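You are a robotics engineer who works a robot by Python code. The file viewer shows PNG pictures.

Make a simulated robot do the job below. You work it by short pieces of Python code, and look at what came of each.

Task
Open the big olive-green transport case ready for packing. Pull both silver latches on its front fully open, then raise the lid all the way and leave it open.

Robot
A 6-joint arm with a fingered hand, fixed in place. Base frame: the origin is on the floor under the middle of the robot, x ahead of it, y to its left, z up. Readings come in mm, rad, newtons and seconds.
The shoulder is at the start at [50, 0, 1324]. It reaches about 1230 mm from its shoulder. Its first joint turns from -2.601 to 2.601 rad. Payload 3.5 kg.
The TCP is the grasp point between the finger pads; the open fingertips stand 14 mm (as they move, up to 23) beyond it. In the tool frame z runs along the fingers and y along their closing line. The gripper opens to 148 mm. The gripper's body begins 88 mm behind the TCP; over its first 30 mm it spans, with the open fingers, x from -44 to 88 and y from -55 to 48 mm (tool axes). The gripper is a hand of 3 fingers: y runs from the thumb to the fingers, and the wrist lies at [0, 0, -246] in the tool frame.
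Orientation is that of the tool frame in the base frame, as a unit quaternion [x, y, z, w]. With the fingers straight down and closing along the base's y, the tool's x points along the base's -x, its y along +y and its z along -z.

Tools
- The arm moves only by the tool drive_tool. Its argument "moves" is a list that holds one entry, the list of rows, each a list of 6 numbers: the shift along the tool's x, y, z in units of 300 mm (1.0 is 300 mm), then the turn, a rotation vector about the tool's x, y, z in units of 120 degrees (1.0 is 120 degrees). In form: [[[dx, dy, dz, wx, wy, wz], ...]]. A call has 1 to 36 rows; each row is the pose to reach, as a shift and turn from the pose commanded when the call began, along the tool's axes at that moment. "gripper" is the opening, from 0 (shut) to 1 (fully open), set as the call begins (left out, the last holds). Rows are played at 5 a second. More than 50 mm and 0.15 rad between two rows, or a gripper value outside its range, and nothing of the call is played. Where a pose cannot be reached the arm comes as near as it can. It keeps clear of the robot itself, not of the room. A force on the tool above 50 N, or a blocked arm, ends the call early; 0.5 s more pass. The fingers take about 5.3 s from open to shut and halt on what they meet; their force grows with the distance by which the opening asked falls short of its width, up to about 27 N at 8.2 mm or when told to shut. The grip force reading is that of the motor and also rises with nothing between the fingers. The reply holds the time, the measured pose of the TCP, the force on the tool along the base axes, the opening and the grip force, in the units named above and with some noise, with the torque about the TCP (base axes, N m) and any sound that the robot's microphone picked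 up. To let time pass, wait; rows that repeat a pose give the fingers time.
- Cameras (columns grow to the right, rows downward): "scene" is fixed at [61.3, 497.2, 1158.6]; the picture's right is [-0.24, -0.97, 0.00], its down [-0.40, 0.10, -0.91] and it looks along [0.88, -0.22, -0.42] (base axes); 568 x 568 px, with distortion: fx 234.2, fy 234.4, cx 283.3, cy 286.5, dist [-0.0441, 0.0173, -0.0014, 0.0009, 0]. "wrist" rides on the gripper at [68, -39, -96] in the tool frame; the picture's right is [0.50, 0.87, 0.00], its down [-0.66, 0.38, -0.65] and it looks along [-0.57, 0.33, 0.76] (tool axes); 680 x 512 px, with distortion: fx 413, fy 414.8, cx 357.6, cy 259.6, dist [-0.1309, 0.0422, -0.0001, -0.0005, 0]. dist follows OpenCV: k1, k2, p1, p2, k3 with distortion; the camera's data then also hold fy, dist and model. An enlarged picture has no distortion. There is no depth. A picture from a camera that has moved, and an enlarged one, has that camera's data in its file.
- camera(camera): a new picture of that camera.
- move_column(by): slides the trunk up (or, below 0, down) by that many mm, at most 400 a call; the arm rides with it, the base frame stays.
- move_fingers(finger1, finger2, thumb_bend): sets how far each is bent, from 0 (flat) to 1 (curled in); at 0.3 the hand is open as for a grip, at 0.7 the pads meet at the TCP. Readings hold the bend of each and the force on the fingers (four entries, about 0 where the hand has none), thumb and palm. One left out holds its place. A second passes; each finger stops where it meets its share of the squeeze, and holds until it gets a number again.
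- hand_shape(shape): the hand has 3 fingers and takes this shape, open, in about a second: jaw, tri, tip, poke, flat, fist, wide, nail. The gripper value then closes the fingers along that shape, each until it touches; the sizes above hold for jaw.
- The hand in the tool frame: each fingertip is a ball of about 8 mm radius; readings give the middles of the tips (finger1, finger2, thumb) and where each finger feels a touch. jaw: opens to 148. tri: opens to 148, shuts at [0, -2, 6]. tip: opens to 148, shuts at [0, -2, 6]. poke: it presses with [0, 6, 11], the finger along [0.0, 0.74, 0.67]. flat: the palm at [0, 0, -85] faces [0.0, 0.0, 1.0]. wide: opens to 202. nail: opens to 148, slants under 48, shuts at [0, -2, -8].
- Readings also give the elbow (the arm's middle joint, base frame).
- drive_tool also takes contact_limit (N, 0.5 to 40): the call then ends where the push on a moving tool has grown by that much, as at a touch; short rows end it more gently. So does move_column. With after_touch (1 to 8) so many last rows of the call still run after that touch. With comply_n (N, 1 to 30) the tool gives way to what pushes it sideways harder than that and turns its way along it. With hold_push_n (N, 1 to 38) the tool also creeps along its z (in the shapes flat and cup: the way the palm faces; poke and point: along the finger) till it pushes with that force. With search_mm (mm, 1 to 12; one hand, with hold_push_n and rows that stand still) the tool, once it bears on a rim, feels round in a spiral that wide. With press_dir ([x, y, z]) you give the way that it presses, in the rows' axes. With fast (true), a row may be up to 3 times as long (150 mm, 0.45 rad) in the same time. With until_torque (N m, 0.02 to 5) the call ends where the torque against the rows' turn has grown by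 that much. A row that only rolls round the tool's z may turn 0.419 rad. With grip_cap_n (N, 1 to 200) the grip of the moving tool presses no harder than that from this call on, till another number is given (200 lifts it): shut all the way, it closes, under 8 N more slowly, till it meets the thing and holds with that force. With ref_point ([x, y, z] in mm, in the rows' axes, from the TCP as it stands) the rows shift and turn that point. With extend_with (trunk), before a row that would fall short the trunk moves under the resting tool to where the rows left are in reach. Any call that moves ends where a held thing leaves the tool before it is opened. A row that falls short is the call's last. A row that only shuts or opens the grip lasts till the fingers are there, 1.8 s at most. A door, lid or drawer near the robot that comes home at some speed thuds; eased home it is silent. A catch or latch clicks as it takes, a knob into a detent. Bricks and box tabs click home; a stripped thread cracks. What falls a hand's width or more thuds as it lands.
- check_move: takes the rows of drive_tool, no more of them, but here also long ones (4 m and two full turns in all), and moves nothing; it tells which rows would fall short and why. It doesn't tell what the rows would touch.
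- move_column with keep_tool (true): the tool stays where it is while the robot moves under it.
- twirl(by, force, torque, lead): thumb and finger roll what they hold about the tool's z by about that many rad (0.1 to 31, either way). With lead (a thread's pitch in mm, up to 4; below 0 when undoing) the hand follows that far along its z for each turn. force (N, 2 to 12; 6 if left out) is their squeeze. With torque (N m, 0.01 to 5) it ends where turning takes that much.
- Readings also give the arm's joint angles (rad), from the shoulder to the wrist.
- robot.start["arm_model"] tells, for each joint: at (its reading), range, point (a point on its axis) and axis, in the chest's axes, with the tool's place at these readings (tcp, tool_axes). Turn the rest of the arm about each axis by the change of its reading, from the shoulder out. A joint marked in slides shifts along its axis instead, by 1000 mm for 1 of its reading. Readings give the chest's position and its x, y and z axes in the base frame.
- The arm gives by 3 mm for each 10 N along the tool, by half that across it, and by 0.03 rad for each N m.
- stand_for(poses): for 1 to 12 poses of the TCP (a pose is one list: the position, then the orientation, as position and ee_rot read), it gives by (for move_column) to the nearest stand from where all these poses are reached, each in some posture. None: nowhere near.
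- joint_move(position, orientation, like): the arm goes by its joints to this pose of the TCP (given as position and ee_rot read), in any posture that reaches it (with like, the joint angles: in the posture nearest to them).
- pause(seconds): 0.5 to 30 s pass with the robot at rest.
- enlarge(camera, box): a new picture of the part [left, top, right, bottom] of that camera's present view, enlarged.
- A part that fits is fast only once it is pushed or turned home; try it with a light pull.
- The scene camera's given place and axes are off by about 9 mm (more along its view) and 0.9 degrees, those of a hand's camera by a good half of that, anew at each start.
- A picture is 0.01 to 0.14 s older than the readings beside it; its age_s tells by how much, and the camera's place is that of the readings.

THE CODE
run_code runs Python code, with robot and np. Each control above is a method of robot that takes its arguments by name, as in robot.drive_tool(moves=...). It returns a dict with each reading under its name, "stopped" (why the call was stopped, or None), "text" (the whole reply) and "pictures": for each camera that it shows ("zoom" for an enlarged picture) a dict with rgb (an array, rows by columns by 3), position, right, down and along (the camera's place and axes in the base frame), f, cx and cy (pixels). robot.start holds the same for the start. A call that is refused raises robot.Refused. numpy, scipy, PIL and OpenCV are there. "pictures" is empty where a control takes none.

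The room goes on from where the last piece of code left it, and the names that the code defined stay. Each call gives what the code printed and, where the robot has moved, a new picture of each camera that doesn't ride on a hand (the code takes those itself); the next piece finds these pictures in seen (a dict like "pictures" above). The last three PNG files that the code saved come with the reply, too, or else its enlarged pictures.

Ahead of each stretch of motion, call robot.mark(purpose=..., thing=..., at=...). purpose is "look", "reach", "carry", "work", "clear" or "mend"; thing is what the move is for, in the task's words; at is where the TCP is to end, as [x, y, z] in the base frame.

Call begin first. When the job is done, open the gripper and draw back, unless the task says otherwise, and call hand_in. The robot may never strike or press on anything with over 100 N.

Request:
begin()

```text
The code runs in /workdir/runs/start0.
time_s: 0.0
position: [376.7, 552.1, 1077.8]
ee_rot: [0.0, 1.0, -0.001, -0.001]
wrist_force: [0.3, -0.2, -0.1]
moment: [0.04, 0.0, 0.01]
width: 147.8
grip_force: 0.0
shape: jaw
bend: [0.3, 0.3, 0.3]
finger forces: [0.1, 0.0, 0.1, 0.1, 0.1, 0.1]
fingertips: [[70.4, 40.3, 6.1], [-70.9, 40.4, 5.5], [0.8, -81.8, 6.0]]
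joint angles: [-1.035, 0.0, 0.101, 0.101, 0.0, -1.571, -0.536]
elbow: [326.0, 464.8, 1323.5]
trunk travel left (down, up): [-839.0, 131.0]
chest position: [0.7, -0.1, 1324.2]
chest axes: [[1.0, 0.0, 0.0], [0.0, 1.0, -0.0002], [0.0, 0.0002, 1.0]]
at 0 s; pictures: scene
```

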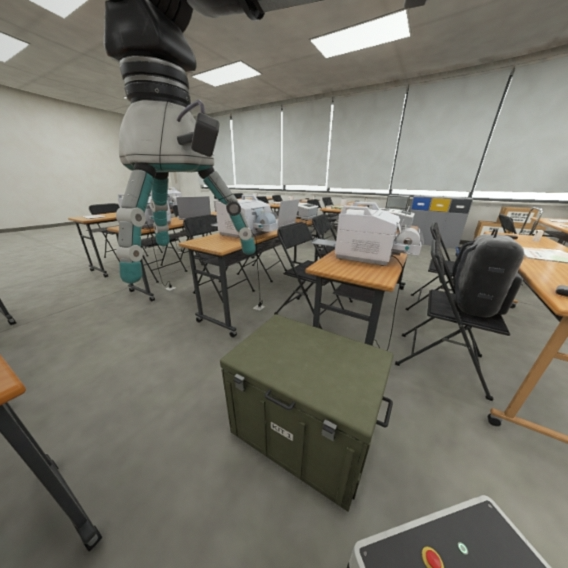

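```python
from PIL import Image
print({k:v for k,v in robot.start.items() if k not in('pictures',)})
p=robot.start['pictures']['scene']
print({k:v for k,v in p.items() if k!='rgb'})
r=robot.enlarge(camera='scene',box=[200,300,420,520])
z0=r['pictures']['zoom']; print({k:v for k,v in z0.items() if k!='rgb'}, z0['rgb'].shape)
Image.fromarray(z0['rgb']).save('z0.png')
r=robot.enlarge(camera='scene',box=[215,358,265,408])
z1=r['pictures']['zoom']
Image.fromarray(z1['rgb']).save('z1.png')
r=robot.enlarge(camera='scene',box=[304,404,354,454])
z2=r['pictures']['zoom']
Image.fromarray(z2['rgb']).save('z2.png')
```

```text
{'stopped': None, 'text': 'time_s: 0.0\nposition: [376.7, 552.1, 1077.8]\nee_rot: [0.0, 1.0, -0.001, -0.001]\nwrist_force: [0.3, -0.2, -0.1]\nmoment: [0.04, 0.0, 0.01]\nwidth: 147.8\ngrip_force: 0.0\nshape: jaw\nbend: [0.3, 0.3, 0.3]\nfinger forces: [0.1, 0.0, 0.1, 0.1, 0.1, 0.1]\nfingertips: [[70.4, 40.3, 6.1], [-70.9, 40.4, 5.5], [0.8, -81.8, 6.0]]\njoint angles: [-1.035, 0.0, 0.101, 0.101, 0.0, -1.571, -0.536]\nelbow: [326.0, 464.8, 1323.5]\ntrunk travel left (down, up): [-839.0, 131.0]\nchest position: [0.7, -0.1, 1324.2]\nchest axes: [[1.0, 0.0, 0.0], [0.0, 1.0, -0.0002], [0.0, 0.0002, 1.0]]', 'time_s': 0.0, 'position': [376.7, 552.1, 1077.8], 'ee_rot': [0.0, 1.0, -0.001, -0.001], 'wrist_force': [0.3, -0.2, -0.1], 'moment': [0.04, 0.0, 0.01], 'width': 147.8, 'grip_force': 0.0, 'shape': 'jaw', 'bend': [0.3, 0.3, 0.3], 'finger forces': [0.1, 0.0, 0.1, 0.1, 0.1, 0.1], 'fingertips': [[70.4, 40.3, 6.1], [-70.9, 40.4, 5.5], [0.8, -81.8, 6.0]], 'joint angles': [-1.035, 0.0, 0.101, 0.101, 0.0, -1.571, -0.536], 'elbow': [326.0, 464.8, 1323.5], 'trunk travel left (down, up)': [-839.0, 131.0], 'chest position': [0.7, -0.1, 1324.2], 'chest axes': [[1.0, 0.0, 0.0], [0.0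, 1.0, -0.0002], [0.0, 0.0002, 1.0]], 'arm_model': {'at': [-1.03533, 0.0, 0.10053, 0.10053, -0.00017, -1.5708, -0.53547], 'range': [[-2.56563, 2.56563], [0.0, 0.0], [0.0, 0.27925], [0.0, 0.27925], [-2.86234, 2.86234], [-2.00713, 2.00713], [-3.00197, 3.00197]], 'point': [[50.0, -0.2, -109.9], [50.0, -0.2, 0.1], [264.6, 361.5, 0.1], [326.1, 465.2, 0.1], [326.1, 465.2, 0.1], [377.2, 551.2, 0.2], [377.2, 551.2, -64.8]], 'axis': [[0.0, 0.0002, -1.0], [0.0, 0.0, 0.0], [0.5103, 0.86, 0.0001], [0.5103, 0.86, 0.0001], [0.5103, 0.86, 0.0001], [0.86, -0.5103, 0.0], [0.0001, 0.0001, -1.0]], 'slides': [False, False, True, True, False, False, False], 'tcp': [377.2, 551.2, -245.5], 'tool_axes': [[-1.0, 0.0, -0.0001], [0.0001, 1.0, 0.0001], [0.0001, 0.0001, -1.0]]}}
{'position': array([  61.3,  497.2, 1158.6]), 'right': array([-0.2401, -0.9707,  0.    ]), 'down': array([-0.4047,  0.1001, -0.909 ]), 'along': array([ 0.8824, -0.2183, -0.4169]), 'f': 234.2, 'cx': 283.3, 'cy': 286.5, 'fy': 234.4, 'dist': array([-0.0441,  0.0173, -0.0014,  0.0009,  0.    ]), 'model': 'radial', 'age_s': 0.095}
{'position': array([  61.3,  497.2, 1158.6]), 'right': array([-0.2401, -0.9707,  0.    ]), 'down': array([-0.4047,  0.1001, -0.909 ]), 'along': array([ 0.8824, -0.2183, -0.4169]), 'f': 584.0, 'cx': 216.2, 'cy': -33.8, 'age_s': 0.095} (568, 568, 3)
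at 0 s; pictures: z0.png, z1.png, z2.png
```

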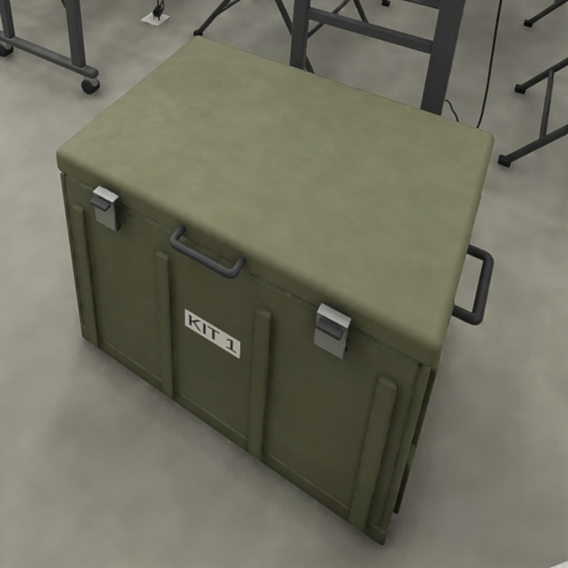

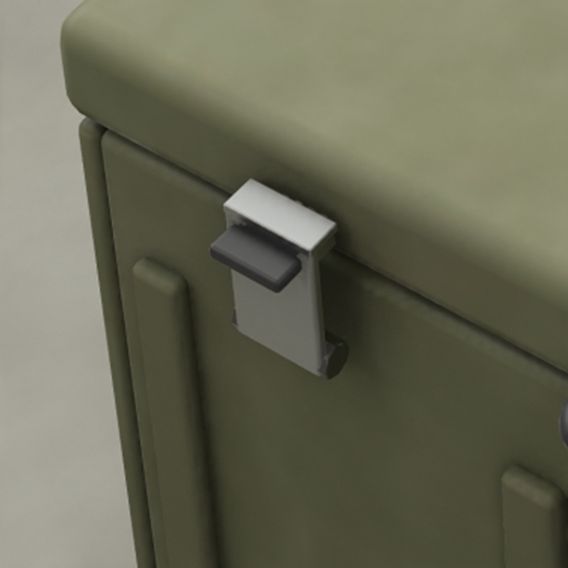

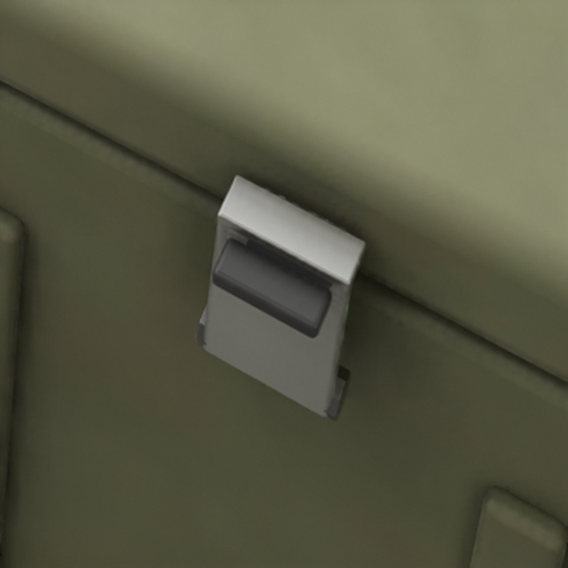

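```python
import cv2
from scipy.spatial.transform import Rotation as Rot
np.set_printoptions(precision=3,suppress=True,linewidth=150)
def ray(p,u,v):
    fx=p['f']; fy=p.get('fy',fx)
    if 'dist' in p:
        K=np.array([[fx,0,p['cx']],[0,fy,p['cy']],[0,0,1.]])
        x,y=cv2.undistortPointsIter(np.array([[[u,v]]],float),K,np.array(p['dist'],float),None,None,(3,100,1e-10))[0,0]
    else:
        x=(u-p['cx'])/fx;y=(v-p['cy'])/fy
    d=np.array(p['right'])*x+np.array(p['down'])*y+np.array(p['along'])
    return np.array(p['position'],float),d/np.linalg.norm(d)
def onz(p,u,v,z):
    o,d=ray(p,u,v);return o+d*(z-o[2])/d[2]
def onplane(p,u,v,P,n):
    o,d=ray(p,u,v);return o+d*((P-o)@n)/(d@n)
def proj(p,X):
    X=np.array(X,float)-p['position']; x=X@p['right']/(X@p['along']); y=X@p['down']/(X@p['along'])
    if 'dist' in p:
        k1,k2,p1,p2,k3=p['dist'];r2=x*x+y*y;g=1+k1*r2+k2*r2*r2+k3*r2**3
        x,y=x*g+2*p1*x*y+p2*(r2+2*x*x),y*g+p1*(r2+2*y*y)+2*p2*x*y
    return np.array([x*p['f']+p['cx'],y*p.get('fy',p['f'])+p['cy']])
A=onz(z0,82,336,0);B=onz(z0,384,545,0)
print(A,B,np.linalg.norm(A-B))
e=(B-A)/np.linalg.norm(B-A); n=np.array([e[1],-e[0],0]); print(e,n)
for nm,uv in dict(tl=(62,172),tr=(432,367),lidl=(57,152),lidr=(441,349),latl=(104,192),latr=(333,312),hl=(182,231),hr=(242,262)).items():
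    X=onplane(z0,*uv,A,n); print(nm,X,(X-A)@e)
r=robot.camera(camera='wrist');w0=r['pictures']['wrist'];print({k:v for k,v in w0.items() if k!='rgb'})
Image.fromarray(w0['rgb']).save('w0.png')
r=robot.enlarge(camera='scene',box=[256,376,306,426]); z3=r['pictures']['zoom']
Image.fromarray(z3['rgb']).save('z3.png')
```

```text
[856.634 576.752   0.   ] [423.803 147.282   0.   ] 609.7429783355857
[-0.71  -0.704  0.   ] [-0.704  0.71   0.   ]
tl [848.878 569.056 435.693] 10.926093799584127
tr [420.153 143.659 434.716] 614.885959281797
lidl [852.556 572.706 476.501] 5.74450539402932
lidr [416.93  140.462 472.2  ] 619.4252629862563
latl [782.957 503.647 440.397] 103.79118355368213
latr [508.706 231.525 440.085] 490.1380944314095
hl [675.662 397.185 444.191] 254.9413816777639
hr [603.858 325.938 444.762] 356.0939904281242
{'position': array([ 309.3,  513.6, 1174.6]), 'right': array([-0.501,  0.866,  0.   ]), 'down': array([0.654, 0.378, 0.655]), 'along': array([ 0.567,  0.328, -0.756]), 'f': 413.0, 'cx': 357.6, 'cy': 259.6, 'fy': 414.8, 'dist': array([-0.131,  0.042, -0.   , -0.001,  0.   ]), 'model': 'radial', 'age_s': 0.021}
at 0 s; pictures: w0.png, z3.png
```

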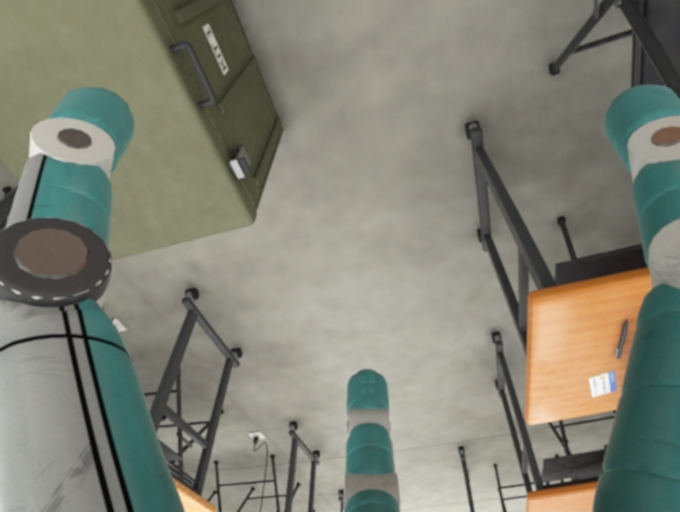

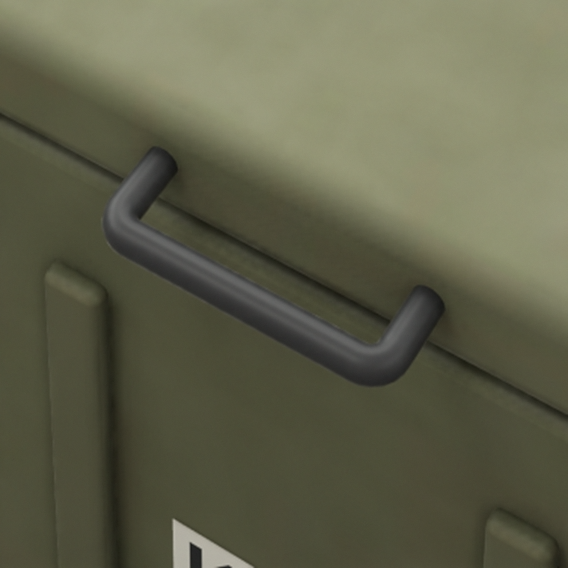

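```python
r=robot.enlarge(camera='wrist',box=[200,125,285,210]); wz1=r['pictures']['zoom'];Image.fromarray(wz1['rgb']).save('a.png')
r=robot.enlarge(camera='wrist',box=[150,25,245,120]); wz2=r['pictures']['zoom'];Image.fromarray(wz2['rgb']).save('b.png')
r=robot.enlarge(camera='scene',box=[250,200,450,400]); z4=r['pictures']['zoom'];Image.fromarray(z4['rgb']).save('c.png')
print(wz1['rgb'].shape)
```

```text
(513, 680, 3)
at 0 s; pictures: a.png, b.png, c.png
```

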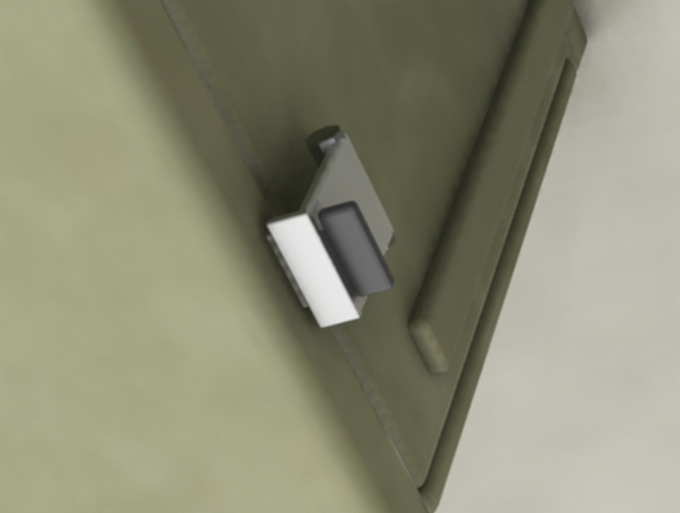

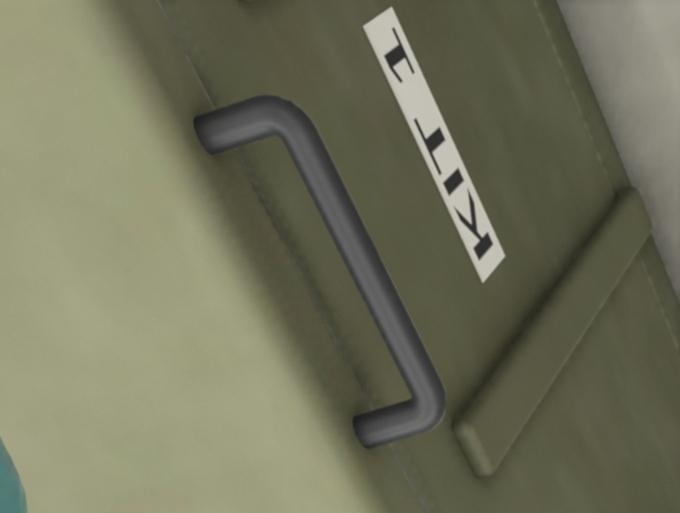

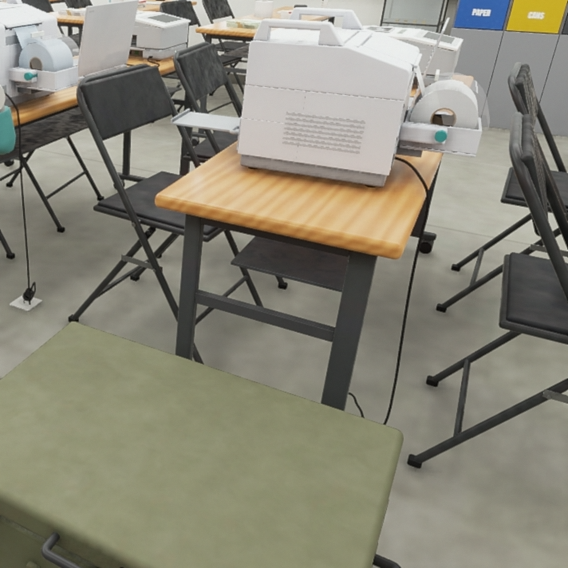

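```python
def tri(obs):
    M=np.zeros((3,3));b=np.zeros(3);rs=[]
    for p,u,v in obs:
        o,d=ray(p,u,v);Q=np.eye(3)-np.outer(d,d);M+=Q;b+=Q@o;rs.append((o,d))
    X=np.linalg.solve(M,b)
    return X,[float(np.linalg.norm(np.cross(X-o,d))) for o,d in rs]
def cf(X): return np.array([(X-A)@e,(X-A)@n,X[2]])
pts={'top back L':[(z1,251,179),(wz1,322,327)],'top front L':[(z1,224,205),(wz1,360,317)],'top front R':[(z1,310,250),(wz1,305,212)],'top back R':[(z1,336,224),(wz1,267,222)],
'tab L':[(z1,210,248),(wz1,394,285)],'tab R':[(z1,278,285),(wz1,355,203)],'foot R':[(z1,322,376),(wz1,346,134)],
'hL':[(z3,163,160),(wz2,362,432)],'hR':[(z3,429,299),(wz2,204,135)],'hLc':[(z3,118,222),(wz2,432,410)],'hRc':[(z3,376,369),(wz2,283,112)],
'floor':[(z0,82,336),(wz1,587,42)]}
for k,o in pts.items():
    X,r=tri(o);print(k,X,cf(X),np.round(r,1), '| z=450:',cf(onz(*o[0],450)),cf(onz(*o[1],450)))
print(cf(onz(wz1,587,42,0)))
for uv in [(57,152),(198,36),(493,133),(441,349)]:
    print(cf(onz(z0,*uv,475)),onz(z0,*uv,475))
# table
for uv in [(155,198),(402,252)]:
    for z in (700,740): print('table',z,cf(onz(z4,*uv,z)),onz(z4,*uv,z))
p=robot.start['pictures']['scene']
for uv in [(355,543),(488,497)]:
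    for z in (200,300,400): print('base',z,onz(p,*uv,z))
for uv in [(25,388),(0,357)]:
    print('ltable',onz(p,*uv,730))
print(onz(p,92,545,0))
print(onz(w0,527,292,730),onz(w0,527,423,730),onz(w0,473,128,0),onz(w0,553,70,0))
```

```text
top back L [785.363 511.807 452.29 ] [ 96.336   4.098 452.29 ] [1.6 1.6] | z=450: [ 95.658   1.254 450.   ] [ 94.232   4.241 450.   ]
top front L [774.956 521.814 452.634] [ 96.675  18.531 452.634] [1.5 1.5] | z=450: [ 95.687  15.591 450.   ] [ 94.473  18.478 450.   ]
top front R [746.537 493.254 453.037] [136.964  18.275 453.037] [1. 1.] | z=450: [135.495  15.412 450.   ] [135.09   17.678 450.   ]
top back R [756.598 483.457 452.567] [136.723   4.234 452.567] [1.1 1.1] | z=450: [135.635   1.55  450.   ] [134.977   3.886 450.   ]
tab L [759.948 527.706 448.869] [103.178  33.284 448.869] [1.4 1.4] | z=450: [104.925  32.972 450.   ] [102.765  34.82  450.   ]
tab R [737.801 505.809 448.692] [134.323  33.34  448.692] [1.5 1.5] | z=450: [136.198  33.029 450.   ] [133.866  35.058 450.   ]
foot R [749.856 493.766 388.265] [134.248  16.3   388.265] [1.3 1.3] | z=450: [173.985  54.427 450.   ] [156.926  42.69  450.   ]
hL [679.51  395.973 446.743] [253.063  -3.571 446.743] [0.7 0.7] | z=450: [255.136  -1.847 450.   ] [253.443  -1.464 450.   ]
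hR [608.914 322.927 443.904] [354.625  -5.699 443.904] [0.1 0.1] | z=450: [356.936  -1.424 450.   ] [355.232  -2.745 450.   ]
hLc [658.946 415.388 446.509] [253.986  24.696 446.509] [1.2 1.2] | z=450: [256.462  26.071 450.   ] [254.117  27.141 450.   ]
hRc [587.792 345.41  445.782] [353.784  25.138 445.782] [0.7 0.7] | z=450: [354.965  28.61  450.   ] [354.686  26.366 450.   ]
floor [859.932 576.31   -4.737] [-2.03  -2.637 -4.737] [0.8 0.8] | z=450: [241.043 195.645 450.   ] [166.026 129.387 450.   ]
[ 0.22  -1.836  0.   ]
[  4.392  -1.108 475.   ] [854.297 572.872 475.   ]
[   4.924 -429.841  475.   ] [1155.895  268.158  475.   ]
[ 614.68 -427.12  475.  ] [ 721.139 -159.39   475.   ]
[619.43    2.055 475.   ] [415.48  141.917 475.   ]
table 700 [  90.183 -603.528  700.   ] [1217.709   84.813  700.   ]
table 740 [ 136.448 -506.952  740.   ] [1116.845  120.782  740.   ]
table 700 [ 550.572 -588.179  700.   ] [ 880.087 -228.564  700.   ]
table 740 [ 556.681 -492.941  740.   ] [ 808.671 -165.262  740.   ]
base 200 [293.055 224.888 200.   ]
base 300 [268.879 253.295 300.   ]
base 400 [244.702 281.702 400.   ]
base 200 [ 284.548 -261.81   200.   ]
base 300 [ 261.259 -182.631  300.   ]
base 400 [ 237.97  -103.452  400.   ]
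ltable [567.506 981.609 730.   ]
ltable [ 707.063 1123.31   730.   ]
[ 562.139 1065.257    0.   ]
[567.51 969.85 730.  ] [ 876.634 1293.856  730.   ] [ 564.743 1062.963    0.   ] [ 309.073 1147.414    0.   ]
at 0 s; pictures: none, as the robot has not moved
```

```python
r=robot.enlarge(camera='scene',box=[90,110,270,290]); zh=r['pictures']['zoom'];Image.fromarray(zh['rgb']).resize((1000,1000),Image.LANCZOS).save('a.png')
r=robot.enlarge(camera='scene',box=[190,160,290,260]); zh2=r['pictures']['zoom'];Image.fromarray(zh2['rgb']).save('b.png')
print(robot.check_move(moves=[[[0,0,0.2,0,0,0],[0,0,1,0,0,0],[0,0,1.8,0,0,0]]])['text'])
for nm,uv in dict(bl=(237,176),fl=(219,213),fr=(349,283),br=(366,242)).items(): print(nm,cf(onz(z2,*uv,452.5)))
```

```text
would fall short: row 1, 2, 3 (row 1: the arm can't take that pose from this posture; short by 60.0 mm and 0.0 rad; no clear posture reaches the last pose from here; with extend_with the robot looks for a place from which the rows are in reach)
fingertips at the last pose, as now bent (base frame): [[306.0, 592.0, 532.0], [448.0, 592.0, 532.0], [377.0, 469.0, 532.0]]
bl [475.468   5.223 452.5  ]
fl [475.34   18.737 452.5  ]
fr [514.973  19.032 452.5  ]
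br [514.989   4.873 452.5  ]
at 0 s; pictures: scene, a.png, b.png
```

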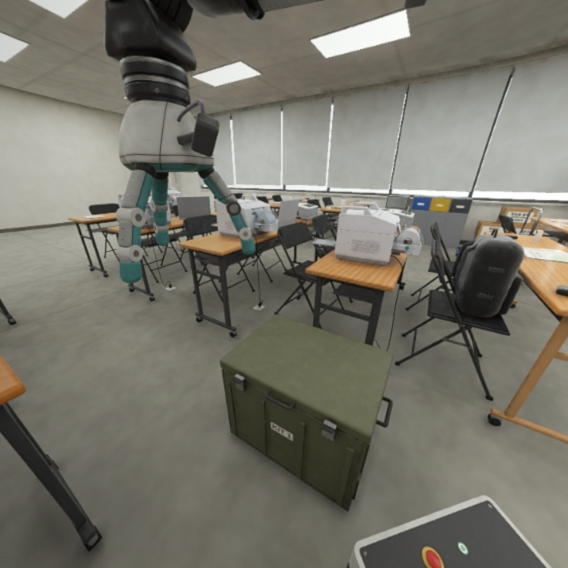

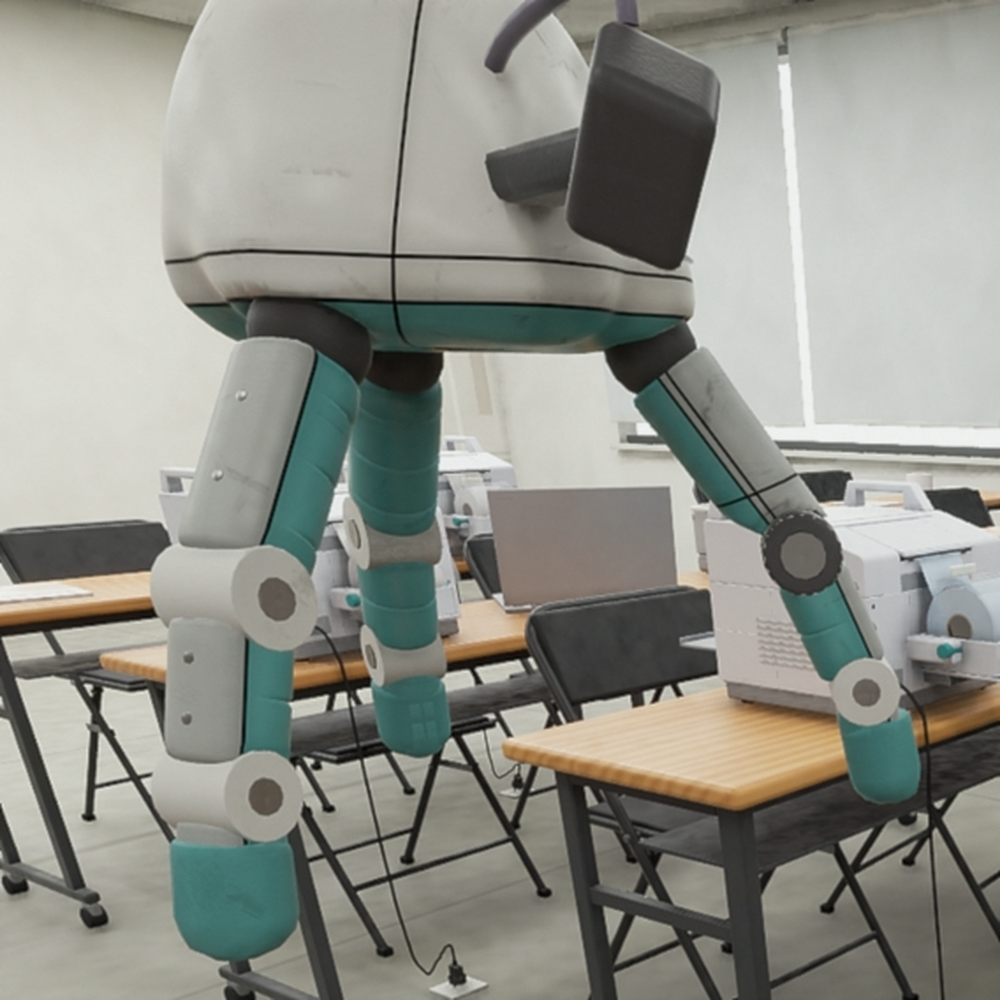

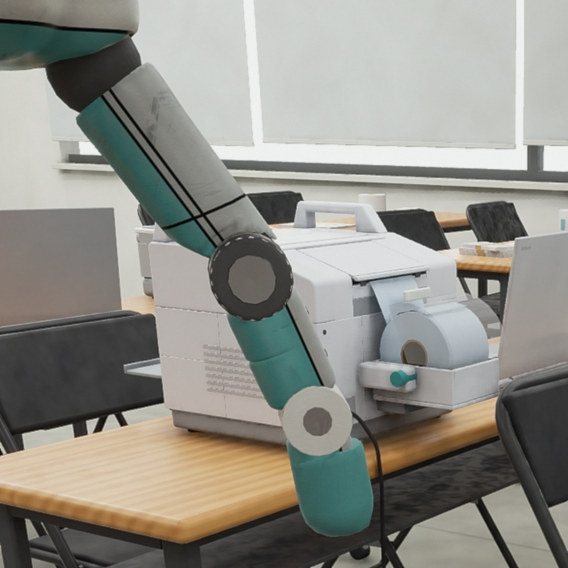

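```python
for dz in (1,3,5,10,20,40,-10,-30):
    print(dz,robot.check_move(moves=[[[0,0,dz/300,0,0,0]]])['text'].split('\n')[0])
try:
    print(robot.check_move(moves=[[[0,0,0.2,0,0,0]]],extend_with='trunk'))
except Exception as ex: print('ex',ex)
print(robot.stand_for(poses=[[600,500,450,0,1,0,0]]))
P0=np.array(robot.start['position']);R0=Rot.from_quat(robot.start['ee_rot']).as_matrix()
for uv in [(95,70),(251,278),(317,421),(336,503)]:
    X=onplane(zh2,*uv,P0+R0@np.array([5,0,0]),R0[:,0]);print(R0.T@(X-P0))
print([m for m in dir(robot) if not m.startswith('_')])
```

```text
1 every row is in reach
3 every row is in reach
5 would fall short: row 1 (row 1: the arm can't take that pose from this posture; short by 5.0 mm and 0.0 rad; no clear posture reaches the last pose from here; with extend_with the robot looks for a place from which the rows are in reach)
10 would fall short: row 1 (row 1: the arm can't take that pose from this posture; short by 10.0 mm and 0.0 rad; no clear posture reaches the last pose from here; with extend_with the robot looks for a place from which the rows are in reach)
20 would fall short: row 1 (row 1: the arm can't take that pose from this posture; short by 20.0 mm and 0.0 rad; no clear posture reaches the last pose from here; with extend_with the robot looks for a place from which the rows are in reach)
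40 would fall short: row 1 (row 1: the arm can't take that pose from this posture; short by 40.0 mm and 0.0 rad; no clear posture reaches the last pose from here; with extend_with the robot looks for a place from which the rows are in reach)
-10 would fall short: row 1 (row 1: the arm can't take that pose from this posture; short by 10.0 mm and 0.0 rad; no clear posture reaches the last pose from here; with extend_with the robot looks for a place from which the rows are in reach)
-30 would fall short: row 1 (row 1: the arm can't take that pose from this posture; short by 30.0 mm and 0.0 rad; no clear posture reaches the last pose from here; with extend_with the robot looks for a place from which the rows are in reach)
{'stopped': None, 'text': "would fall short: row 1 (row 1: the arm can't take that pose from this posture; short by 60.0 mm and 0.0 rad; no clear posture reaches the last pose from here; with extend_with the robot looks for a place from which the rows are in reach)\nfingertips at the last pose, as now bent (base frame): [[306.0, 592.0, 1012.0], [448.0, 592.0, 1012.0], [377.0, 469.0, 1012.0]]", 'would fall short': "row 1 (row 1: the arm can't take that pose from this posture; short by 60.0 mm and 0.0 rad; no clear posture reaches the last pose from here; with extend_with the robot looks for a place from which the rows are in reach)", 'fingertips at the last pose, as now bent (base frame)': [[306.0, 592.0, 1012.0], [448.0, 592.0, 1012.0], [377.0, 469.0, 1012.0]], 'pictures': {}}
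{'stopped': None, 'text': 'by: None', 'by': None, 'pictures': {}}
[  5.    -40.283 -89.308]
[  5.    -67.928 -48.002]
[  5.    -80.244 -15.694]
[  5.    -83.413   4.194]
['Refused', 'start']
at 0 s; pictures: scene
```

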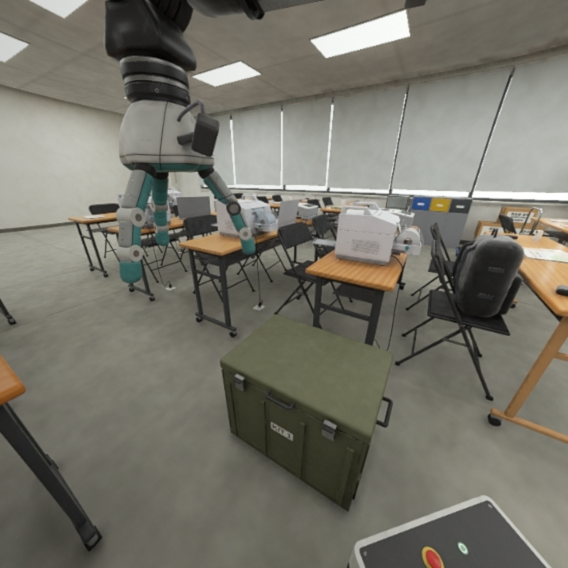

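```python
Z=np.array([0,0,1.]);L=245.5
def W(s,t,z): return A+e*s+n*t+Z*z
def rows_from(Pc,Rc,poses):
    out=[]
    for P,R in poses:
        d=Rc.T@(P-Pc)/300; w=Rot.from_matrix(Rc.T@R).as_rotvec()/np.radians(120)
        out.append([float(x) for x in list(d)+list(w)])
    return [out]
def ori(pitch,roll=0,yaw=0):
    # tool z toward the case front, pitched down; roll 0: thumb on top, the two fingers below
    p=np.radians(pitch); z=-n*np.cos(p)-Z*np.sin(p); y=-(Z*np.cos(p)-n*np.sin(p)); x=np.cross(y,z)
    return Rot.from_rotvec(Z*np.radians(yaw)).as_matrix()@np.c_[x,y,z]@Rot.from_rotvec([0,0,np.radians(roll)]).as_matrix()
am=robot.start['arm_model']
def fk(q,zc):
    T=np.eye(4)
    for i in range(7):
        ax=np.array(am['axis'][i]);pt=np.array(am['point'][i]);d=q[i]-am['at'][i];M=np.eye(4)
        if am['slides'][i]: M[:3,3]=ax*d*1000
        elif np.linalg.norm(ax)>0:
            Rm=Rot.from_rotvec(ax/np.linalg.norm(ax)*d).as_matrix();M[:3,:3]=Rm;M[:3,3]=pt-Rm@pt
        T=T@M
    return T[:3,:3]@np.array(am['tcp'])+T[:3,3]+Z*zc, T[:3,:3]@np.array(am['tool_axes']).T
from scipy.optimize import least_squares
def ik(P,R,q0):
    def mk(x): return np.array([x[0],0,x[1],x[1],x[2],x[3],x[4]])
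    def f(x):
        p,r=fk(mk(x),x[5]*1000);return np.r_[(p-P)/300,Rot.from_matrix(r.T@R).as_rotvec()]
    s=least_squares(f,[q0[0],q0[2],q0[4],q0[5],q0[6],(P-L*R[:,2])[2]/1000]);return mk(s.x),s.x[5]*1000
Wr=P0-L*R0[:,2];print('wrist',cf(Wr),'shoulder',cf(np.array([50,0,0.])))
q0=robot.start['joint angles']
for roll in (0,180):
  for pit in (60,45,20,0,-30):
    for s in (116,305,495):
        print(roll,pit,s,*ik(W(s,30,445),ori(pit,roll),q0))
R1=ori(45);P1=Wr+L*R1[:,2]
for dz in (0,3,5,10,20,40,-20,-100):
    print(dz,robot.check_move(moves=rows_from(P0,R0,[(P1,R1),(P1+Z*dz,R1)]))['text'])
```

```text
wrist [ 357.353  320.543 1323.299] shoulder [978.827 158.738   0.   ]
0 60 116 [-0.775  0.     0.211  0.211 -0.524 -1.568 -1.577] 657.5620266656894
0 60 305 [-0.773  0.     0.117  0.117 -0.524 -1.567 -1.578] 657.5750506257739
0 60 495 [-0.77   0.     0.022  0.022 -0.524 -1.565 -1.581] 657.5881495305955
0 45 116 [-0.834  0.     0.212  0.212 -0.785 -1.608 -1.534] 618.5068731424681
0 45 305 [-0.848  0.     0.118  0.118 -0.784 -1.618 -1.524] 618.5198383316039
0 45 495 [-0.874  0.     0.023  0.023 -0.783 -1.637 -1.505] 618.532826136697
0 20 116 [-0.899  0.     0.214  0.214 -1.22  -1.682 -1.53 ] 528.8122743251072
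0 20 305 [-0.932  0.     0.121  0.121 -1.218 -1.712 -1.519] 528.8252247230896
0 20 495 [-0.99   0.     0.027  0.027 -1.215 -1.766 -1.499] 528.8381360007967
0 0 116 [-0.916  0.     0.215  0.215 -1.571 -1.706 -1.571] 444.80264139061825
0 0 305 [-0.953  0.     0.122  0.122 -1.571 -1.743 -1.571] 444.8158151621384
0 0 495 [-1.019  0.     0.029  0.029 -1.571 -1.808 -1.571] 444.82917863448296
0 -30 116 [-0.879  0.     0.213  0.213 -2.097 -1.655 -1.619] 322.0128176007257
0 -30 305 [-0.906  0.     0.12   0.12  -2.098 -1.678 -1.633] 322.02615965596345
0 -30 495 [-0.953  0.     0.026  0.026 -2.101 -1.719 -1.657] 322.03990996226867
180 60 116 [-0.775  0.     0.211  0.211 -0.524 -1.568  1.565] 657.5801034465287
180 60 305 [-0.773  0.     0.117  0.117 -0.524 -1.567  1.563] 657.5931274404999
180 60 495 [-0.77   0.     0.022  0.022 -0.524 -1.565  1.56 ] 657.6062264196818
180 45 116 [-0.834  0.     0.212  0.212 -0.785 -1.608  1.608] 618.5324336842465
180 45 305 [-0.848  0.     0.118  0.118 -0.784 -1.618  1.618] 618.5453988890515
180 45 495 [-0.874  0.     0.023  0.023 -0.783 -1.636  1.636] 618.558386723732
180 20 116 [-0.899  0.     0.214  0.214 -1.22  -1.682  1.611] 528.846238416578
180 20 305 [-0.932  0.     0.121  0.121 -1.218 -1.712  1.623] 528.8591887397406
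180 20 495 [-0.99   0.     0.027  0.027 -1.215 -1.766  1.643] 528.8720999036416
180 0 116 [-0.916  0.     0.215  0.215 -1.571 -1.706  1.571] 444.8387832537029
180 0 305 [-0.953  0.     0.122  0.122 -1.571 -1.743  1.571] 444.85195704044713
180 0 495 [-1.019  0.     0.029  0.029 -1.571 -1.808  1.571] 444.86532054829723
180 -30 116 [-0.879  0.     0.213  0.213 -2.097 -1.655  1.522] 322.0441153604767
180 -30 305 [-0.906  0.     0.12   0.12  -2.098 -1.678  1.508] 322.0574576757776
180 -30 495 [-0.954  0.     0.026  0.026 -2.101 -1.72   1.484] 322.07120832992285
0 would fall short: row 1, 2 (row 1: the arm can't take that pose from this posture; short by 185.0 mm and 1.082 rad; another posture of the arm reaches the last pose; with extend_with the robot looks for a place from which the rows are in reach)
fingertips at the last pose, as now bent (base frame): [[432.0, 396.0, 1117.0], [533.0, 496.0, 1117.0], [543.0, 384.0, 1204.0]]
3 would fall short: row 1, 2 (row 1: the arm can't take that pose from this posture; short by 185.0 mm and 1.082 rad; no clear posture reaches the last pose from here; with extend_with the robot looks for a place from which the rows are in reach)
fingertips at the last pose, as now bent (base frame): [[432.0, 396.0, 1120.0], [533.0, 496.0, 1120.0], [543.0, 384.0, 1207.0]]
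5 would fall short: row 1, 2 (row 1: the arm can't take that pose from this posture; short by 185.0 mm and 1.082 rad; no clear posture reaches the last pose from here; it does with the tool turned by [-0.122, 0.14, -0.192] rad about the base axes; with extend_with the robot looks for a place from which the rows are in reach)
fingertips at the last pose, as now bent (base frame): [[432.0, 396.0, 1122.0], [533.0, 496.0, 1122.0], [543.0, 384.0, 1209.0]]
10 would fall short: row 1, 2 (row 1: the arm can't take that pose from this posture; short by 185.0 mm and 1.082 rad; no clear posture reaches the last pose from here; with extend_with the robot looks for a place from which the rows are in reach)
fingertips at the last pose, as now bent (base frame): [[432.0, 396.0, 1127.0], [533.0, 496.0, 1127.0], [543.0, 384.0, 1214.0]]
20 would fall short: row 1, 2 (row 1: the arm can't take that pose from this posture; short by 185.0 mm and 1.082 rad; no clear posture reaches the last pose from here; with extend_with the robot looks for a place from which the rows are in reach)
fingertips at the last pose, as now bent (base frame): [[432.0, 396.0, 1137.0], [533.0, 496.0, 1137.0], [543.0, 384.0, 1224.0]]
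40 would fall short: row 1, 2 (row 1: the arm can't take that pose from this posture; short by 185.0 mm and 1.082 rad; no clear posture reaches the last pose from here; it does with the tool turned by [-0.035, -0.227, 0.122] rad about the base axes; with extend_with the robot looks for a place from which the rows are in reach)
fingertips at the last pose, as now bent (base frame): [[432.0, 396.0, 1157.0], [533.0, 496.0, 1157.0], [543.0, 384.0, 1244.0]]
-20 would fall short: row 1, 2 (row 1: the arm can't take that pose from this posture; short by 185.0 mm and 1.082 rad; no clear posture reaches the last pose from here; with extend_with the robot looks for a place from which the rows are in reach)
fingertips at the last pose, as now bent (base frame): [[432.0, 396.0, 1097.0], [533.0, 496.0, 1097.0], [544.0, 384.0, 1184.0]]
-100 would fall short: row 1, 2 (row 1: the arm can't take that pose from this posture; short by 185.0 mm and 1.082 rad; the last pose is in reach with the trunk moved by -100.0 mm; with extend_with the robot looks for a place from which the rows are in reach)
fingertips at the last pose, as now bent (base frame): [[432.0, 396.0, 1017.0], [533.0, 496.0, 1017.0], [544.0, 384.0, 1104.0]]
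at 0 s; pictures: scene
```

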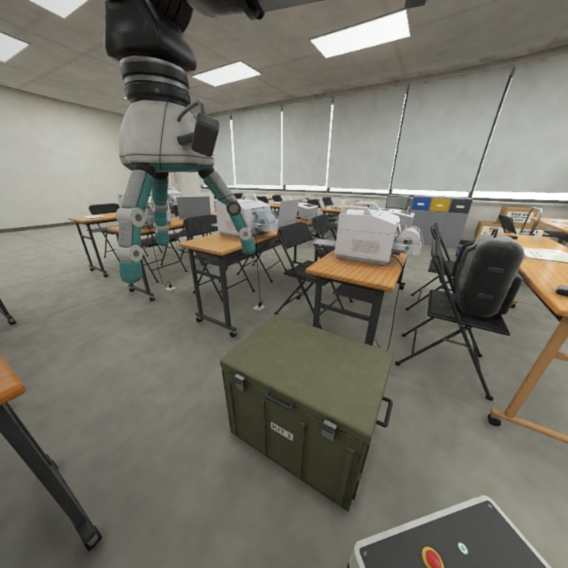

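```python
def wpath(Pa,Ra,Pb,Rb,N):
    Wa=Pa-L*Ra[:,2];Wb=Pb-L*Rb[:,2];rv=Rot.from_matrix(Ra.T@Rb).as_rotvec();out=[]
    for i in range(1,N+1):
        u=i/N;R=Ra@Rot.from_rotvec(rv*u).as_matrix();out.append((Wa+(Wb-Wa)*u+L*R[:,2],R))
    return out
pp=wpath(P0,R0,P1,R1,10)
for dz in (0,3,5,10,20,40,-20,-100):
    print(dz,robot.check_move(moves=rows_from(P0,R0,pp+[(P1+Z*dz,R1)]))['text'].split('\n')[0])
r=robot.enlarge(camera='scene',box=[316,416,342,442]); z5=r['pictures']['zoom']
Image.fromarray((255*(z5['rgb']/255.)**0.7).astype('uint8')).save('a.png')
r=robot.enlarge(camera='scene',box=[335,335,415,415]); z6=r['pictures']['zoom']
Image.fromarray(z6['rgb']).save('b.png')
```

```text
0 every row is in reach
3 every row is in reach
5 would fall short: row 11 (row 11: the arm can't take that pose from this posture; short by 4.0 mm and 0.0 rad; no clear posture reaches the last pose from here; it does with the tool turned by [-0.122, 0.14, -0.192] rad about the base axes; with extend_with the robot looks for a place from which the rows are in reach)
10 would fall short: row 11 (row 11: the arm can't take that pose from this posture; short by 10.0 mm and 0.0 rad; no clear posture reaches the last pose from here; with extend_with the robot looks for a place from which the rows are in reach)
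20 would fall short: row 11 (row 11: the arm can't take that pose from this posture; short by 20.0 mm and 0.0 rad; no clear posture reaches the last pose from here; with extend_with the robot looks for a place from which the rows are in reach)
40 would fall short: row 11 (row 11: the arm can't take that pose from this posture; short by 40.0 mm and 0.0 rad; no clear posture reaches the last pose from here; it does with the tool turned by [-0.035, -0.227, 0.122] rad about the base axes; with extend_with the robot looks for a place from which the rows are in reach)
-20 would fall short: row 11 (row 11: the arm can't take that pose from this posture; short by 20.0 mm and 0.0 rad; no clear posture reaches the last pose from here; with extend_with the robot looks for a place from which the rows are in reach)
-100 would fall short: row 11 (row 11: the arm can't take that pose from this posture; short by 100.0 mm and 0.0 rad; the last pose is in reach with the trunk moved by -100.0 mm; with extend_with the robot looks for a place from which the rows are in reach)
at 0 s; pictures: scene, a.png, b.png
```

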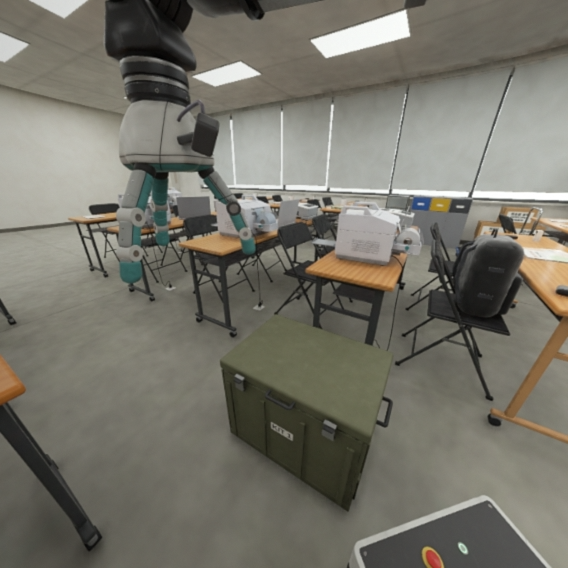

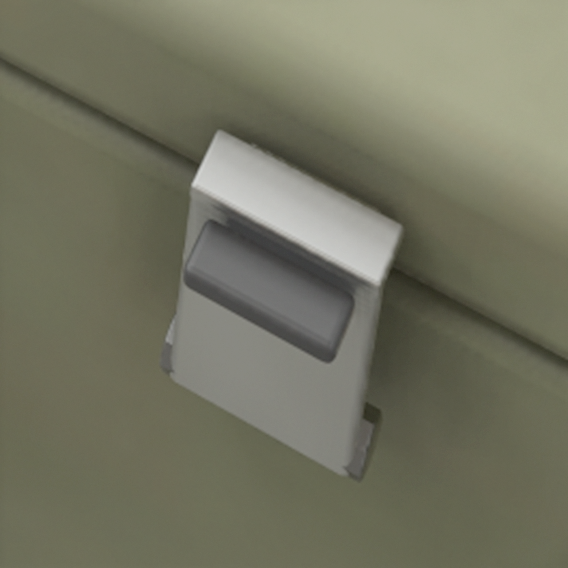

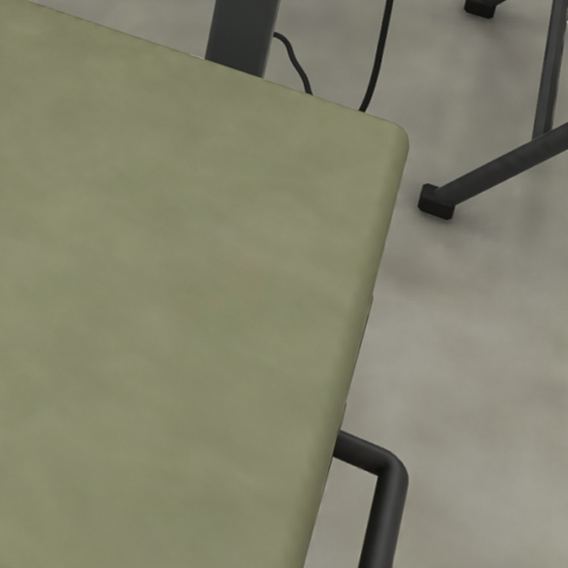

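```python
S={'r':robot.start}
def pose():
    r=S['r'];return np.array(r['position'],float),Rot.from_quat(r['ee_rot']).as_matrix()
def cv(v): v=np.array(v);return np.array([v@e,v@n,v[2]])
def show(r):
    S['r']=r;P,R=pose()
    print('t',r['time_s'],'stop',r['stopped'],'| tcp',cf(P).round(1),'pitch %.1f'%np.degrees(np.arctan2(-R[2,2],-R[:,2]@n)),'F',cv(r['wrist_force']).round(1),'M',cv(r['moment']).round(2),'chest',r['chest position'][2],'w',r['width'],'ff',r['finger forces'])
    ex={k:v for k,v in r.items() if k not in robot.start and k!='pictures'}
    if ex: print('   ',ex)
    return r
def drive(poses,base=None,**kw):
    Pc,Rc=base if base is not None else pose()
    return show(robot.drive_tool(moves=rows_from(Pc,Rc,poses),**kw))
def ease(N): 
    u=np.arange(1,N+1)/N;return u*u*(3-2*u)
def wpath(Pa,Ra,Pb,Rb,N):
    Wa=Pa-L*Ra[:,2];Wb=Pb-L*Rb[:,2];rv=Rot.from_matrix(Ra.T@Rb).as_rotvec();out=[]
    for u in ease(N):
        R=Ra@Rot.from_rotvec(rv*u).as_matrix();out.append((Wa+(Wb-Wa)*u+L*R[:,2],R))
    return out
R1=ori(30);W1=W(495,305,Wr[2]);P1=W1+L*R1[:,2]
pp=wpath(P0,R0,P1,R1,27)
print(cf(P1),np.linalg.norm(Rot.from_matrix(R0.T@R1).as_rotvec()))
print(robot.check_move(moves=rows_from(P0,R0,pp))['text'])
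pp+= [(P1-Z*d,R1) for d in (25,60)]
robot.mark(purpose='reach',thing='right silver latch',at=[float(x) for x in W(495,30,463)])
r=drive(pp,gripper=0.3)
print(r['text'])
print(robot.check_move(moves=[[[0,0,0,0,0,0]]])['text'])
```

```text
[ 495.      92.391 1200.549] 1.2836036029931597
every row is in reach
fingertips at the last pose, as now bent (base frame): [[379.0, 254.0, 1162.0], [480.0, 354.0, 1162.0], [473.0, 260.0, 1269.0]]
t 5.8 stop None | tcp [ 495.4   91.3 1199.9] pitch 30.1 F [ 0.4 -0.  -0.6] M [0.03 0.03 0.  ] chest 1324.2 w 43.7 ff [0.1, 0.0, 0.0, 0.0, 0.1, 0.0]
    {'out of reach, approached as far as the arm can': "row 28 (row 28: the arm can't take that pose from this posture; short by 25.0 mm and 0.0 rad)", "joints allow a turn about the tool's z of": [4.363, -1.571]}
time_s: 5.8
position: [440.7, 292.6, 1199.9]
ee_rot: [-0.328, 0.802, -0.461, 0.192]
wrist_force: [-0.3, -0.3, -0.6]
moment: [-0.04, 0.0, 0.0]
width: 43.7
grip_force: 0.1
shape: jaw
bend: [0.58, 0.58, 0.58]
finger forces: [0.1, 0.0, 0.0, 0.0, 0.1, 0.0]
fingertips: [[26.4, 14.4, 6.1], [-25.6, 15.3, 6.3], [0.3, -30.2, 5.9]]
joint angles: [-1.073, 0.0, 0.031, 0.031, -1.026, -1.82, -1.415]
elbow: [243.8, 353.9, 1324.5]
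out of reach, approached as far as the arm can: row 28 (row 28: the arm can't take that pose from this posture; short by 25.0 mm and 0.0 rad)
joints allow a turn about the tool's z of: [4.363, -1.571]
trunk travel left (down, up): [-839.0, 131.0]
chest position: [0.7, -0.1, 1324.2]
chest axes: [[1.0, 0.0, 0.0], [0.0, 1.0, -0.0001], [0.0, 0.0001, 1.0]]
every row is in reach
fingertips at the last pose, as now bent (base frame): [[420.0, 276.0, 1185.0], [457.0, 313.0, 1185.0], [455.0, 278.0, 1224.0]]
at 6 s; pictures: scene
```

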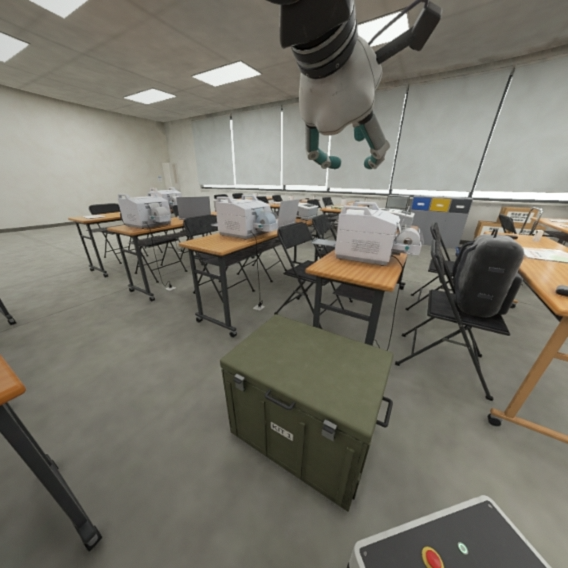

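```python
def cam(c='wrist'): return robot.camera(camera=c)['pictures'][c]
def zoom(c,X,h,base=None):
    b=base if base is not None else cam(c);u,v=proj(b,X);H,Wd=b['rgb'].shape[:2]
    hw=h*Wd/H
    u=min(max(u,hw),Wd-hw);v=min(max(v,h),H-h)
    return robot.enlarge(camera=c,box=[int(u-hw),int(v-h),int(u+hw),int(v+h)])['pictures']['zoom']
def sv(p,f,g=1): Image.fromarray((255*(p['rgb']/255.)**g).astype('uint8')).save(f)
w1=cam();sv(w1,'a.png')
hz1=zoom('scene',pose()[0],60); hp1=dict(S['r'])
r=show(robot.move_column(by=-400))
w2=cam();sv(w2,'b.png')
hz2=zoom('scene',pose()[0],50); hp2=dict(S['r']);sv(hz2,'c.png')
```

```text
t 10.8 stop None | tcp [496.7  92.9 800.4] pitch 30.1 F [ 0.7 -0.4 -0.3] M [-0.01  0.01  0.01] chest 923.9 w 43.7 ff [0.0, 0.1, 0.0, 0.0, 0.0, 0.0]
at 11 s; pictures: scene, a.png, b.png, c.png
```

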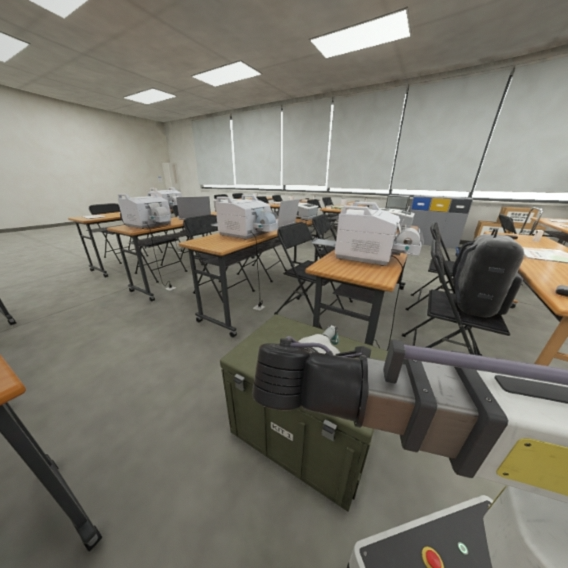

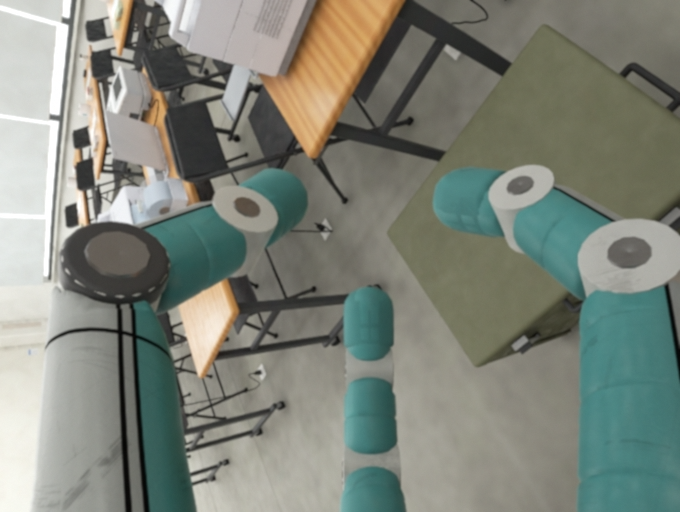

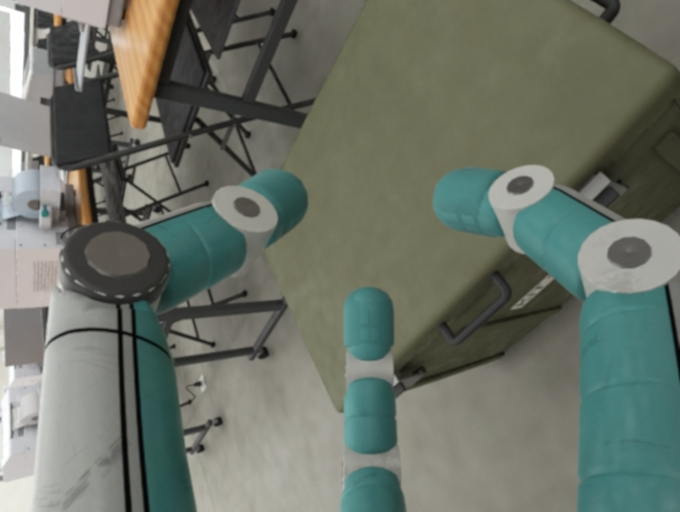

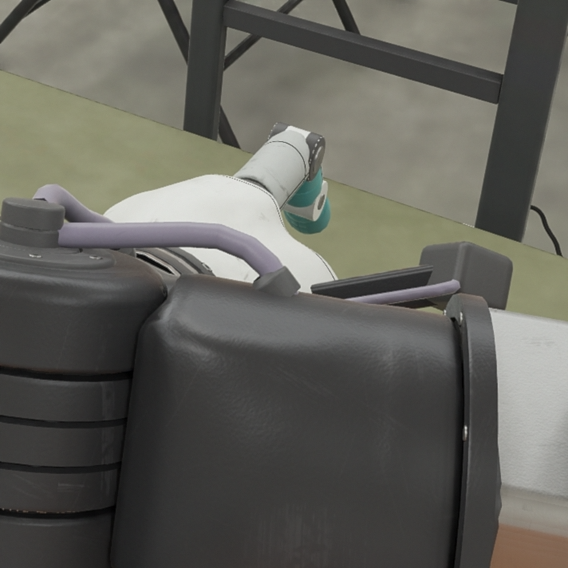

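```python
sc0=robot.start['pictures']['scene']
for k,o in {'desk corner':[(z4,157,203),(w1,313,157),(w2,138,127)],'back L':[(z0,198,36),(w1,387,233)],'back R':[(z0,493,133),(w1,544,24)],'front L':[(z0,57,152),(w1,476,366),(w2,338,411),(w0,252,224)]}.items():
    X,rr=tri(o);print(k,cf(X),np.round(rr,1))
P,R=pose()
for uv,xo in [((112,255),11),((246,206),9),((277,200),0)]:
    print(R.T@(onplane(w2,*uv,P+R[:,0]*xo,R[:,0])-P))
rad=R@np.array([.866,.5,0]);lat=R@np.array([.5,-.866,0])
for uv,xo in [((629,251),10),((520,184),9),((464,202),0)]:
    X=onplane(w2,*uv,P+lat*xo,lat)-P;print(X@rad,X@R[:,2])
for tp in S['r']['fingertips']: print(tp,proj(w2,P+R@np.array(tp)))
w2a=zoom('wrist',W(495,20,440),40,w2);sv(w2a,'a.png',.8)
w2b=zoom('wrist',W(305,15,447),50,w2);sv(w2b,'b.png',.8)
```

```text
desk corner [ 106.372 -569.218  706.096] [4.9 2.3 4.2]
back L [  13.525 -415.326  485.808] [0.9 0.9]
back R [ 615.796 -429.925  473.207] [1.2 1.2]
front L [  4.579  -0.372 472.051] [2.7 6.1 4.3 6.7]
[ 11.    -53.228 -48.727]
[  9.    -36.02  -19.514]
[ -0.    -28.037   1.323]
54.8921960029406 -47.387044234516914
45.25007545089461 -17.127138535098887
31.527906321931475 -2.069745557287305
[26.4, 14.4, 6.1] [452.676 186.696]
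[-25.6, 15.3, 6.3] [363.292 297.192]
[0.3, -30.2, 5.9] [272.926 187.412]
at 11 s; pictures: a.png, b.png
```

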